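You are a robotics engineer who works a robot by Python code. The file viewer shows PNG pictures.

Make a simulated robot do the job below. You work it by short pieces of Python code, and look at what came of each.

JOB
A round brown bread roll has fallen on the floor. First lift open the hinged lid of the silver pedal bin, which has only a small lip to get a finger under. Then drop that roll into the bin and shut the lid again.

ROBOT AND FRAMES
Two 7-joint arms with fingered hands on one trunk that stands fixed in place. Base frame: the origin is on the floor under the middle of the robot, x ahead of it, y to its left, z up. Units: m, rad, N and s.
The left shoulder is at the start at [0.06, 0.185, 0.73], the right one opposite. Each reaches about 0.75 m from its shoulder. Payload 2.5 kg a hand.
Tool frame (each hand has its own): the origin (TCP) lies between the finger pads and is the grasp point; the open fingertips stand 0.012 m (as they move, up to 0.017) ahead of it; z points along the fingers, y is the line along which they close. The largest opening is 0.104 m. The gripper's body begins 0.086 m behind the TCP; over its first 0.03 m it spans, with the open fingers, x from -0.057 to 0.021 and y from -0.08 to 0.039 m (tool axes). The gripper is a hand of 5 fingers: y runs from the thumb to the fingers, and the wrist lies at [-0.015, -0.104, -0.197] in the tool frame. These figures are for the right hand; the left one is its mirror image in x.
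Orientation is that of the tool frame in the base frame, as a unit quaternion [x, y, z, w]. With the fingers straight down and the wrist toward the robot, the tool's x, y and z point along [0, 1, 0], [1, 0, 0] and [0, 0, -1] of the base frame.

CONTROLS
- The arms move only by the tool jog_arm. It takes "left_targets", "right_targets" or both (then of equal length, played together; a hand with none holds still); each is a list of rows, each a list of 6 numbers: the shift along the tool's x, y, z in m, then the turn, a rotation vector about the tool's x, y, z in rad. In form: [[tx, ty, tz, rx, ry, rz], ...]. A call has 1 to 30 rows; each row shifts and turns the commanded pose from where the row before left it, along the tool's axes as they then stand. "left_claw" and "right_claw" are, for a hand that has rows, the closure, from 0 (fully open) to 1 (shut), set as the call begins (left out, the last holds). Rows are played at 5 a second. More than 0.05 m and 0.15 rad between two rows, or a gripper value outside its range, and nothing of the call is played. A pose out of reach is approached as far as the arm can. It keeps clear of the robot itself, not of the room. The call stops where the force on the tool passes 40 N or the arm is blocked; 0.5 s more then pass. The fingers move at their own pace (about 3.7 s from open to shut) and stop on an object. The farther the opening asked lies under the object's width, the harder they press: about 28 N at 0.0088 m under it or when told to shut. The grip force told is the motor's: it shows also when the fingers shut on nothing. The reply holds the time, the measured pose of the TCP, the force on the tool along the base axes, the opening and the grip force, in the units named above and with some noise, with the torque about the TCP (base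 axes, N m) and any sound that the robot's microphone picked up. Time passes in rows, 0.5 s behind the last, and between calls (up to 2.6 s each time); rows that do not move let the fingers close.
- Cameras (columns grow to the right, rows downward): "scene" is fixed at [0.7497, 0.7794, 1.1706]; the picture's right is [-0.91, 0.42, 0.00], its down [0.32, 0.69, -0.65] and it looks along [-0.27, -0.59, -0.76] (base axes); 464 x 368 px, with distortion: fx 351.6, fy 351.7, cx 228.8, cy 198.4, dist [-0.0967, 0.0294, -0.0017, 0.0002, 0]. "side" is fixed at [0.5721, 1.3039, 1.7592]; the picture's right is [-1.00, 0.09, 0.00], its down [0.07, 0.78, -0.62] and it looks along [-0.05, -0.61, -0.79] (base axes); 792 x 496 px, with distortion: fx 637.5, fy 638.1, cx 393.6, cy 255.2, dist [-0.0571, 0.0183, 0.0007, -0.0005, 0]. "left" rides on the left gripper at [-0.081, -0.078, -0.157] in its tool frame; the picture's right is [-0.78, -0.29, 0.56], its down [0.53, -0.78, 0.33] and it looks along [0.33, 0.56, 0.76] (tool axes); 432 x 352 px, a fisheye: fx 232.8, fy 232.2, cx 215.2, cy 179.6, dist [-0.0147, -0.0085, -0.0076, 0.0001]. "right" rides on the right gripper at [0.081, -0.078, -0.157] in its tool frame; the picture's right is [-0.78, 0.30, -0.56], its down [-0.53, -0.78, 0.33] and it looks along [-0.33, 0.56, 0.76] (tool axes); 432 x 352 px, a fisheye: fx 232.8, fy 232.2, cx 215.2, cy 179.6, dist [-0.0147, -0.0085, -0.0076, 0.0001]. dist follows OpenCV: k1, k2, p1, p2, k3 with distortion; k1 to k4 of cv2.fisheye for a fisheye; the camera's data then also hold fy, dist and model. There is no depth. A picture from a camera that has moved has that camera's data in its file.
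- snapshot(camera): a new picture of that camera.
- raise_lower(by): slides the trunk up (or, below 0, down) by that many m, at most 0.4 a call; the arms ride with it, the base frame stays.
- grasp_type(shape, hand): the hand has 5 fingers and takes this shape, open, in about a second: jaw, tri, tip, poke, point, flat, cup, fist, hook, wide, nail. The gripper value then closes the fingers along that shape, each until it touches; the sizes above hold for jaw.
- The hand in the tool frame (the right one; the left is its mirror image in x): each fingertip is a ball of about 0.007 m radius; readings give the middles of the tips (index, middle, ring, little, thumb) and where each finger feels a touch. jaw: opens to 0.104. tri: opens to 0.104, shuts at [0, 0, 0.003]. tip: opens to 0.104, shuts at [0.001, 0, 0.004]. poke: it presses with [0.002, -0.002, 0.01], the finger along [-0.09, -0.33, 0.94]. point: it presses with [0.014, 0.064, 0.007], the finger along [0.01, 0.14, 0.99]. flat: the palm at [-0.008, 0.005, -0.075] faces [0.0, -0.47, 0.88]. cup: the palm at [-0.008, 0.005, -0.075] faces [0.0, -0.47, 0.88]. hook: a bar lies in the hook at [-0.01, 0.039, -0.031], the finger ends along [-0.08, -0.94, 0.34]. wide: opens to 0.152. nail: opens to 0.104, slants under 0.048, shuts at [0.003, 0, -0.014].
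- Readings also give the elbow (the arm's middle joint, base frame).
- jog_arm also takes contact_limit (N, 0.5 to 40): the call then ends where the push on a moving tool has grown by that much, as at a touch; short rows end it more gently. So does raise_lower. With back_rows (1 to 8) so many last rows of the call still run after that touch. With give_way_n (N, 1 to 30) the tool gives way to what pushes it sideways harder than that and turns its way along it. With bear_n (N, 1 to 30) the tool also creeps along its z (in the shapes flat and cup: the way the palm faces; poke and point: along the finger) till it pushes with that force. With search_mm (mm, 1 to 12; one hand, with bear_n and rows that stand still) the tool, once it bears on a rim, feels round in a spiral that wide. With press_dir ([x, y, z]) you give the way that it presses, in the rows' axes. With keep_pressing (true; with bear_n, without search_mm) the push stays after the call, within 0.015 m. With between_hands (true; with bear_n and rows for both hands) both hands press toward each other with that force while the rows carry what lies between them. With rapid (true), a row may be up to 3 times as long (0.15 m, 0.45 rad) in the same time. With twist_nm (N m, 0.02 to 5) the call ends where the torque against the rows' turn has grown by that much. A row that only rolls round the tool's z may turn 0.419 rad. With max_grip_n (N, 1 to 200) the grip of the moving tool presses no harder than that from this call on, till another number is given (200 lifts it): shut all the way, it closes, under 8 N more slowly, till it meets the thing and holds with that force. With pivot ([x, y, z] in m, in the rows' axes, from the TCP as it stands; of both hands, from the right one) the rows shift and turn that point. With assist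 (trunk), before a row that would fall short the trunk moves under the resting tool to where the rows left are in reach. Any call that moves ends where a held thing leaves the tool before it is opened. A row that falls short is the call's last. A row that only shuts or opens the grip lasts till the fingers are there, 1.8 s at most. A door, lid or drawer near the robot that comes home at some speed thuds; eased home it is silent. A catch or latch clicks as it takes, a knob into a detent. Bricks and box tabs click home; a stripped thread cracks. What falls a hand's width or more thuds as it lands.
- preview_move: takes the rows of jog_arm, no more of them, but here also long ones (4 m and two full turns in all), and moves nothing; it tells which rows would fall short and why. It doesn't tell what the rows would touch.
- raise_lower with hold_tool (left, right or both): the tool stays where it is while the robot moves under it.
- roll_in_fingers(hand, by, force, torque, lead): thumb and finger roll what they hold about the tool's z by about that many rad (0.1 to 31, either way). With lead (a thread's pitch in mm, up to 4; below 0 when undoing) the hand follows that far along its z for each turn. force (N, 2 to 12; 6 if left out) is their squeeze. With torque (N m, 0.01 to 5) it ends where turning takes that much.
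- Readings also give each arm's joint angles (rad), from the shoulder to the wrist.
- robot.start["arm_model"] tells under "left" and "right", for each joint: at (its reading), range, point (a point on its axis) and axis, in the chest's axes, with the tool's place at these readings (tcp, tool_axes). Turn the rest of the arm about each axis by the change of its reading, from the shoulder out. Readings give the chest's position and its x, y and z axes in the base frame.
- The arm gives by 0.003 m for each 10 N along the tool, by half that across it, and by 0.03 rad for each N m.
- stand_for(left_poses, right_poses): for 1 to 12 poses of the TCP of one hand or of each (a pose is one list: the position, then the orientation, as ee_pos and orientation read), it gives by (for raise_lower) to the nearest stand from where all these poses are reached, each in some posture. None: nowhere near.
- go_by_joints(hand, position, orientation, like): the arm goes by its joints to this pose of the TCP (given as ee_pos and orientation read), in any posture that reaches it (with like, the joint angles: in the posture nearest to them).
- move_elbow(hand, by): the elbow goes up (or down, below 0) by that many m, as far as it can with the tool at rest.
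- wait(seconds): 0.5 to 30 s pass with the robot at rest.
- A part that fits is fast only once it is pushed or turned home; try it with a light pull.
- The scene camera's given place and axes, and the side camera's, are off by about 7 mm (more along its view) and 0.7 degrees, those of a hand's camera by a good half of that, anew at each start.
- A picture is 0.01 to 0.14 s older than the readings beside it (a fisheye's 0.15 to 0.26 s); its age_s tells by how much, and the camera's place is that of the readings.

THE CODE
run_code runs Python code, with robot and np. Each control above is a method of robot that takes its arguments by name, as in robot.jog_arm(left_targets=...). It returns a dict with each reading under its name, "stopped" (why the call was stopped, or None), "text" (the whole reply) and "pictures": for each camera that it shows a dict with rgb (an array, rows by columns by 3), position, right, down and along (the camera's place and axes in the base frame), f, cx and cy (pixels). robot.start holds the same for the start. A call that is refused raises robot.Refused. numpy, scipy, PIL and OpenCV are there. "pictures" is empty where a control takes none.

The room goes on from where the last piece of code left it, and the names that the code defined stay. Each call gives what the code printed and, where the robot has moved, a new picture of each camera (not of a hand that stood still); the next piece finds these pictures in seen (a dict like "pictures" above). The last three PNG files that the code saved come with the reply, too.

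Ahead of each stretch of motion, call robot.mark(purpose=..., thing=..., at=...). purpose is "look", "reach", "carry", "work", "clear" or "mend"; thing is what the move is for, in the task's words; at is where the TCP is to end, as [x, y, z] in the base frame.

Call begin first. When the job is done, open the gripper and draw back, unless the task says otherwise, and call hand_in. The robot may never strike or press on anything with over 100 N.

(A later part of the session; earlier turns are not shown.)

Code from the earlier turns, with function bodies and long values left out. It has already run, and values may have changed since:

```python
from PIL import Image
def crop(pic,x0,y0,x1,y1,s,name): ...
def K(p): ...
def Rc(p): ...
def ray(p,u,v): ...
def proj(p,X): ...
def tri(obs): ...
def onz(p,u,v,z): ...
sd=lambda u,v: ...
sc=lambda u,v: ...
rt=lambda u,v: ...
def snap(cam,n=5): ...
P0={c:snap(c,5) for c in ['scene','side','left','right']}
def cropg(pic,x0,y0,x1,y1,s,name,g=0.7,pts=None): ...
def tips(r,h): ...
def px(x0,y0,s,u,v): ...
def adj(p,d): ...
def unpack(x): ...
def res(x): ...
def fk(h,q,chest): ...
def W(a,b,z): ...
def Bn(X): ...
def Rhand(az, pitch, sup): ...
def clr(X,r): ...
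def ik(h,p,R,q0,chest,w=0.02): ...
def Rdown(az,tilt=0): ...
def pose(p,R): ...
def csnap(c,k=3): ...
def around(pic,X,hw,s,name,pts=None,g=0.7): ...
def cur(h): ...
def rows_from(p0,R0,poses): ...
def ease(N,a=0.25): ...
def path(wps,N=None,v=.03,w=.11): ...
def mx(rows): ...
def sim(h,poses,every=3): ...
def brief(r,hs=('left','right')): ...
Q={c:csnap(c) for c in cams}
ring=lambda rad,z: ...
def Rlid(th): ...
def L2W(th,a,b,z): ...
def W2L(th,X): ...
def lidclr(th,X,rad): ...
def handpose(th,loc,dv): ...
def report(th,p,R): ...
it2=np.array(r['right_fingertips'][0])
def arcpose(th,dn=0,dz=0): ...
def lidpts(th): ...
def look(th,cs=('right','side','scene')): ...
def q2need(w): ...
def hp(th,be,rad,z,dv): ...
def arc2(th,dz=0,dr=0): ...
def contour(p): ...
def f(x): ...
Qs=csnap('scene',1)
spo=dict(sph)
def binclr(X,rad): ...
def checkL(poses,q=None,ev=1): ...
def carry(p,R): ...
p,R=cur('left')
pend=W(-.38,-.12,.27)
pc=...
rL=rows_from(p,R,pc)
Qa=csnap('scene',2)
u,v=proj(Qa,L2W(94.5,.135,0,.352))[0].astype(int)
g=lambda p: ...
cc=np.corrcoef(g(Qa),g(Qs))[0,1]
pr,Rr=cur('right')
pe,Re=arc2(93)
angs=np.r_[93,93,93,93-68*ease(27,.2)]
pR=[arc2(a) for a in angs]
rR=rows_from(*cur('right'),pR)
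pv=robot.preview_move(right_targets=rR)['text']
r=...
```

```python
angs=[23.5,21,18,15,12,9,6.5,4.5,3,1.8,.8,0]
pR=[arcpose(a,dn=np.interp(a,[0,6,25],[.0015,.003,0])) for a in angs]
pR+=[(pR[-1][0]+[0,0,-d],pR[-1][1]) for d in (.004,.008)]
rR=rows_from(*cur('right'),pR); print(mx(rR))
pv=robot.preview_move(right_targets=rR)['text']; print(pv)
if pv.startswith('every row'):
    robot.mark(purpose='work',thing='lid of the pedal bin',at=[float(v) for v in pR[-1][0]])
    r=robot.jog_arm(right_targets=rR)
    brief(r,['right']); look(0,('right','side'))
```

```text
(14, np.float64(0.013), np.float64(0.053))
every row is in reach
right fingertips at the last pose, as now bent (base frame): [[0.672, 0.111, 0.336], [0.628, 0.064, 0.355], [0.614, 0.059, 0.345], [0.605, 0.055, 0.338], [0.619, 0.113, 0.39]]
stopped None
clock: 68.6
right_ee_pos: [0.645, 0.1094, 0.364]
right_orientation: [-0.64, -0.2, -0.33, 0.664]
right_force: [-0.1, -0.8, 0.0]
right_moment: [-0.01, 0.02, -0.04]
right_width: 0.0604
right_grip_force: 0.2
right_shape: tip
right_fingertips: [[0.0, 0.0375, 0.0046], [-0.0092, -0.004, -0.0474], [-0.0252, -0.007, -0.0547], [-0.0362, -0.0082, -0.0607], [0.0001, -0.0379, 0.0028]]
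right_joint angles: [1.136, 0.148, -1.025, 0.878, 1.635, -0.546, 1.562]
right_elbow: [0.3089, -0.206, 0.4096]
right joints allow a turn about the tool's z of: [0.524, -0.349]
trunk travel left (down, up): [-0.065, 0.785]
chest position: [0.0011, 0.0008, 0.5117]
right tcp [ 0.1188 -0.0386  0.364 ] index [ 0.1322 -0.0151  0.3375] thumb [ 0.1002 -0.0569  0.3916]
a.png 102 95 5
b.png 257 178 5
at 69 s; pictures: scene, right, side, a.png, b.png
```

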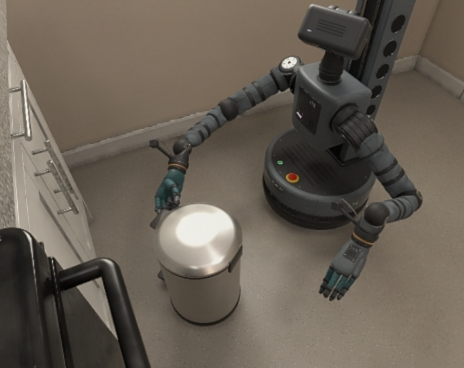

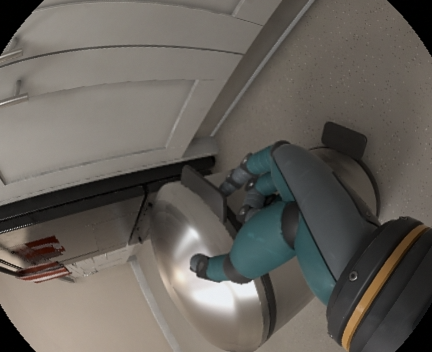

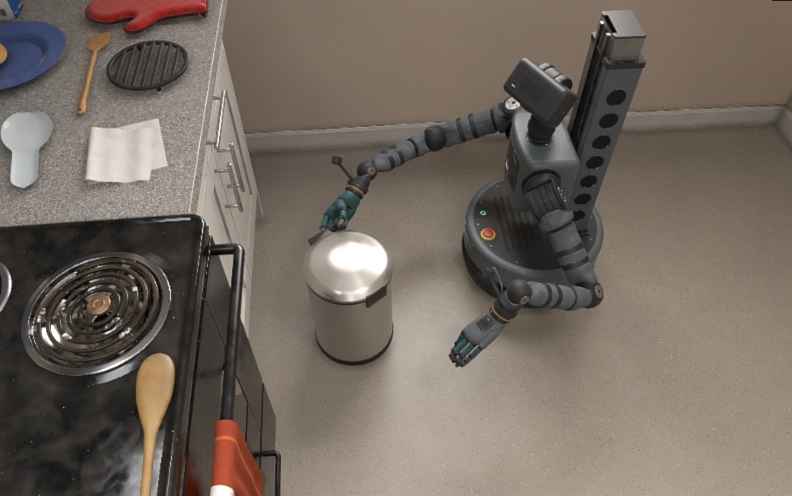

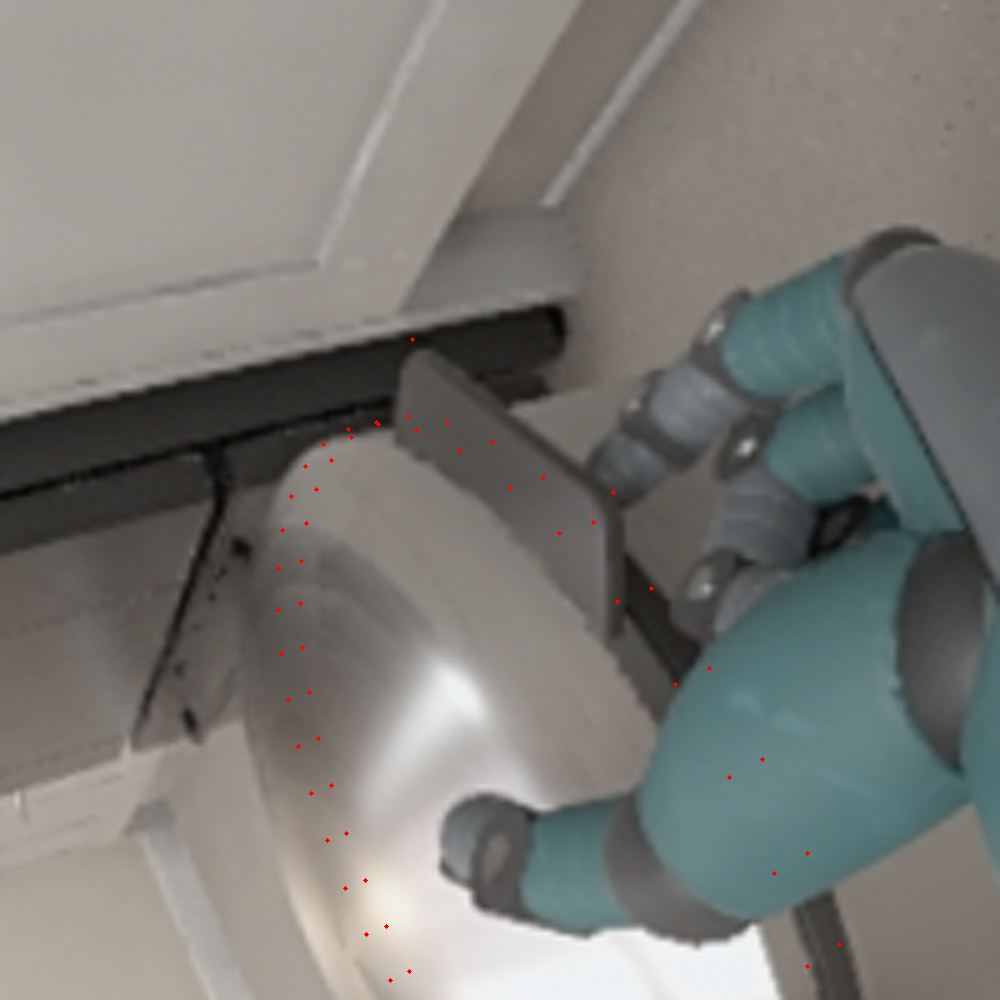

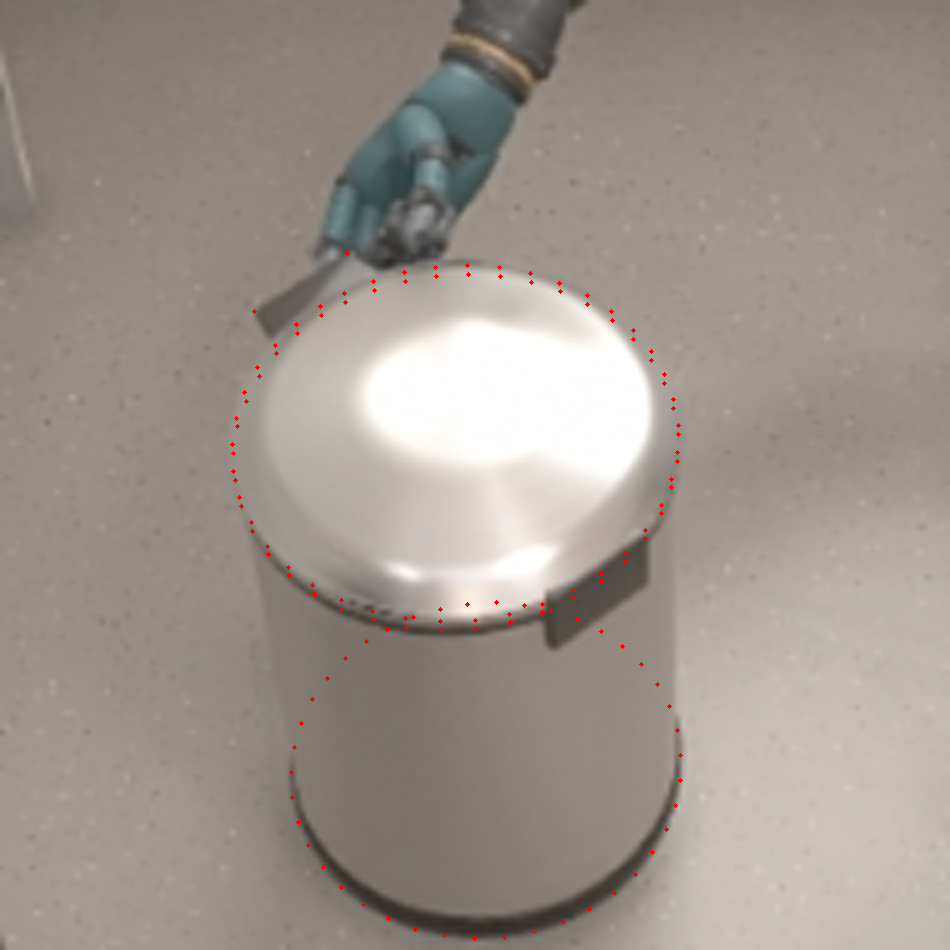

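```python
p,R=cur('right'); pe=W(.2,-.19,.42)
pR=path([(p,R),(W(.145,-.078,.364),R),(pe,Rhand(68,-5,35))],N=12); rR=rows_from(p,R,pR)
print([Bn(a+b@it2).round(3).tolist() for a,b in pR[:5]])
pv=robot.preview_move(right_targets=rR)['text']; print(pv)
if pv.startswith('every row'):
    robot.mark(purpose='clear',thing='lid of the pedal bin',at=[float(v) for v in pe])
    r=robot.jog_arm(right_targets=rR,right_claw=0.0)
    brief(r,['right'])
E={c:snap(c,4) for c in ['side','scene']}
Image.fromarray(np.hstack([cropg(P0['side'],295,220,405,375,5,None),cropg(E['side'],295,220,405,375,5,None)])).save('a.png')
Image.fromarray(np.hstack([cropg(P0['scene'],140,195,255,335,5,None),cropg(E['scene'],140,195,255,335,5,None)])).save('b.png')
Q['right']=csnap('right'); _=around(Q['right'],W(.05,-.05,.35),70,6,'c.png')
```

```text
[[0.135, -0.02, 0.337], [0.141, -0.029, 0.336], [0.151, -0.044, 0.336], [0.162, -0.06, 0.338], [0.173, -0.077, 0.342]]
every row is in reach
right fingertips at the last pose, as now bent (base frame): [[0.6, -0.056, 0.398], [0.545, -0.087, 0.419], [0.531, -0.091, 0.408], [0.522, -0.095, 0.4], [0.544, -0.03, 0.441]]
stopped None
clock: 71.5
right_ee_pos: [0.571, -0.0461, 0.4196]
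right_orientation: [0.71, 0.211, 0.418, -0.526]
right_force: [-0.1, -0.4, 0.1]
right_moment: [0.02, 0.01, -0.01]
right_width: 0.0931
right_grip_force: 0.1
right_shape: tip
right_fingertips: [[-0.0002, 0.0545, 0.0034], [-0.0092, -0.004, -0.0474], [-0.0252, -0.007, -0.0547], [-0.0362, -0.0082, -0.0607], [-0.0001, -0.0591, 0.0016]]
right_joint angles: [1.105, 0.827, -1.042, 1.836, 0.922, -0.726, 2.442]
right_elbow: [0.2397, -0.3703, 0.4309]
right joints allow a turn about the tool's z of: [2.094, -2.618]
trunk travel left (down, up): [-0.065, 0.785]
chest position: [0.0011, 0.0012, 0.509]
right tcp [ 0.2006 -0.1901  0.4196] index [ 0.2382 -0.1663  0.388 ] thumb [ 0.1568 -0.2116  0.4531]
c.png 108 201 6
at 75 s; pictures: scene, right, side, a.png, b.png, c.png
```

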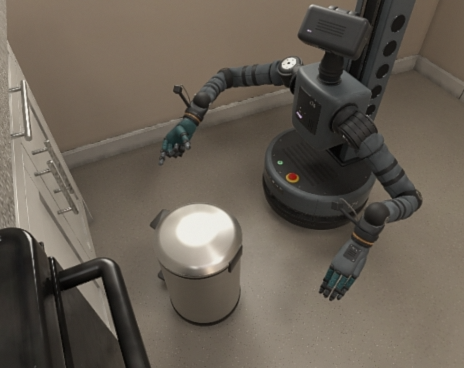

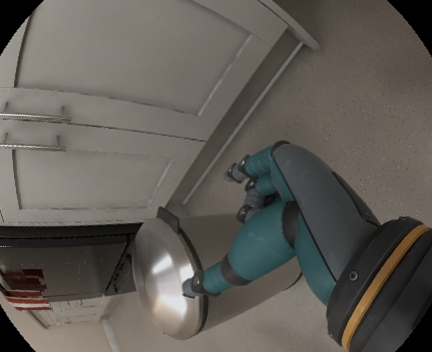

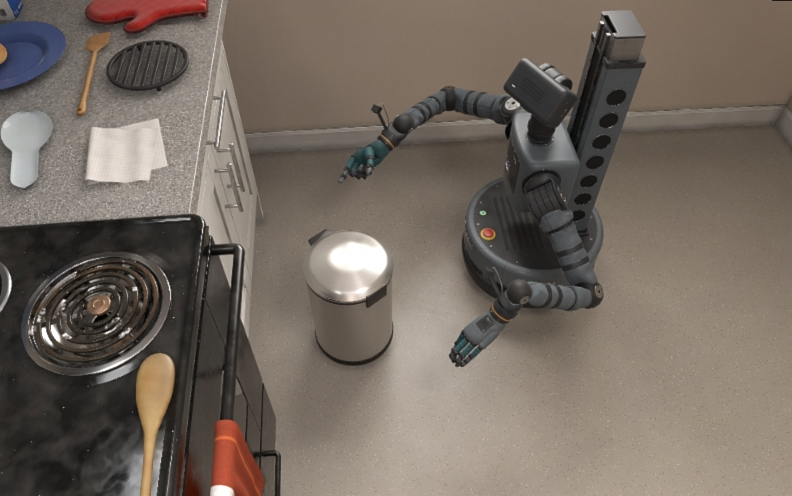

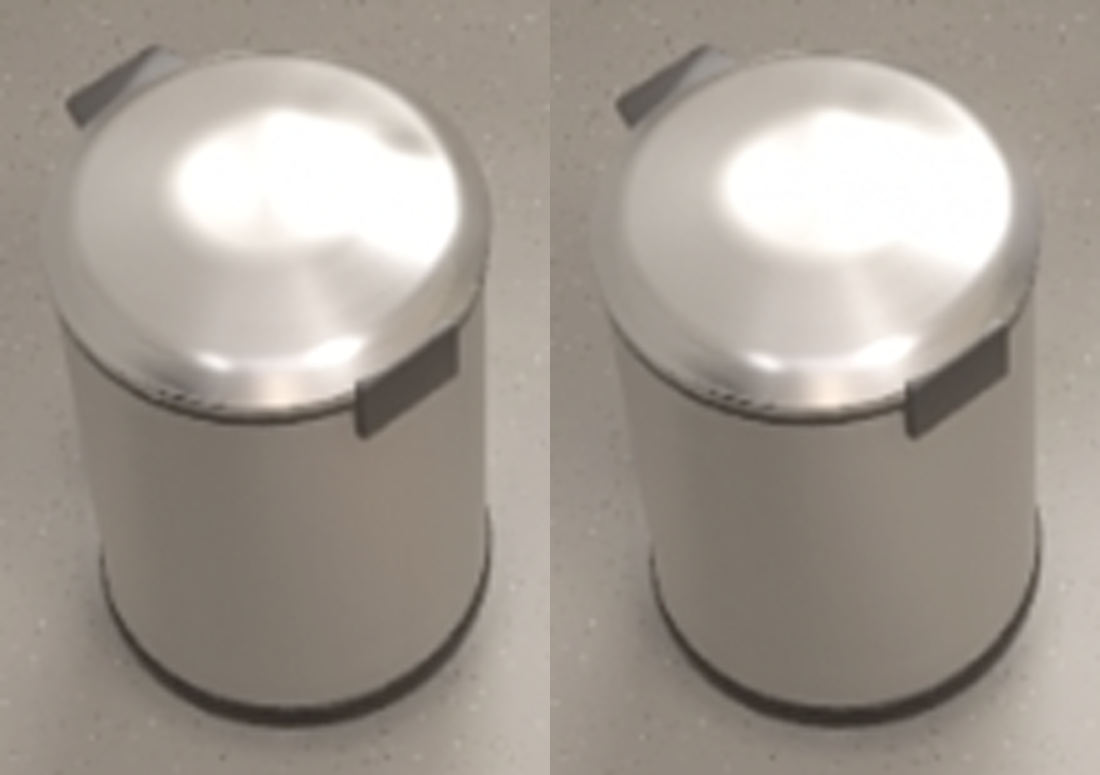

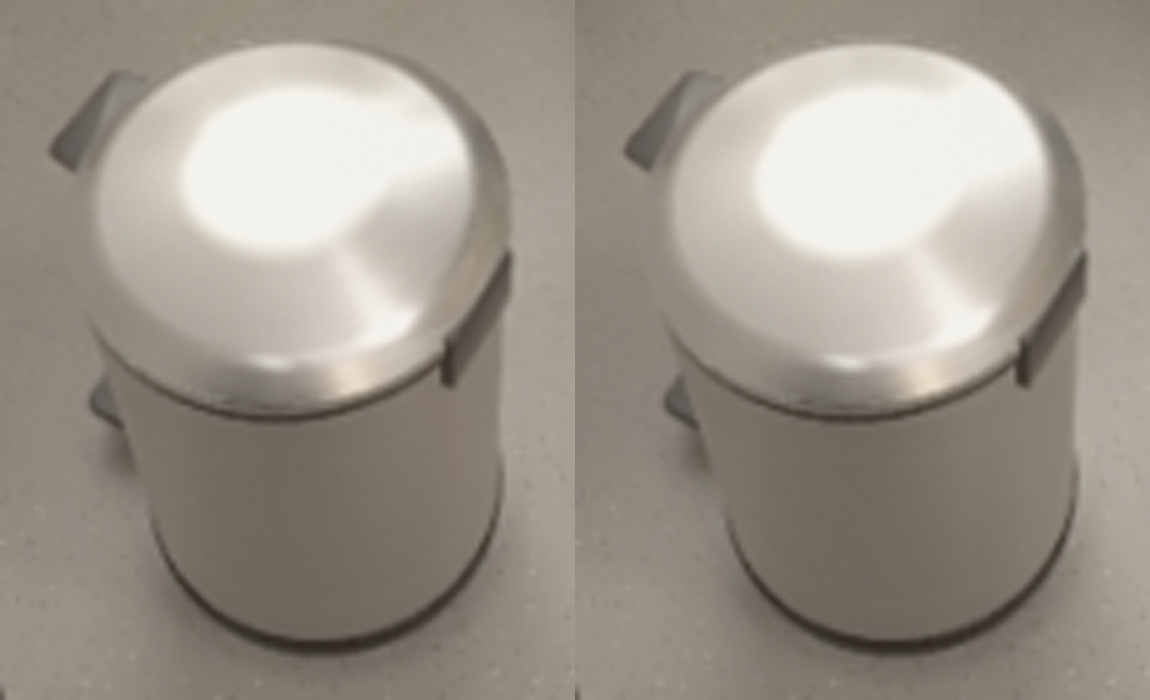

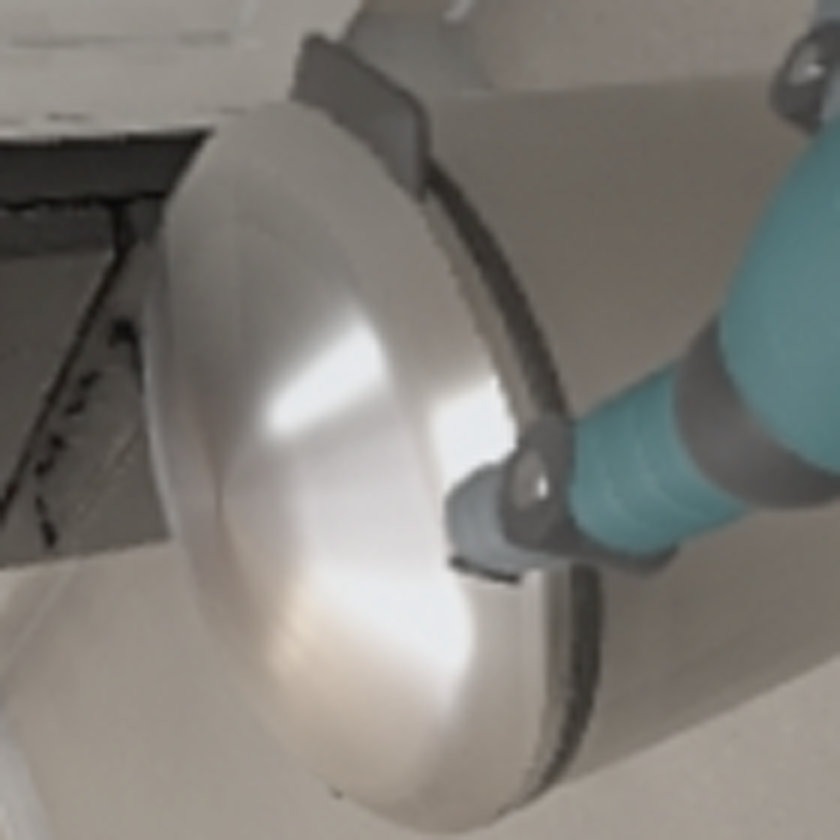

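Request:
hand_in()

```text
Handed in.
```

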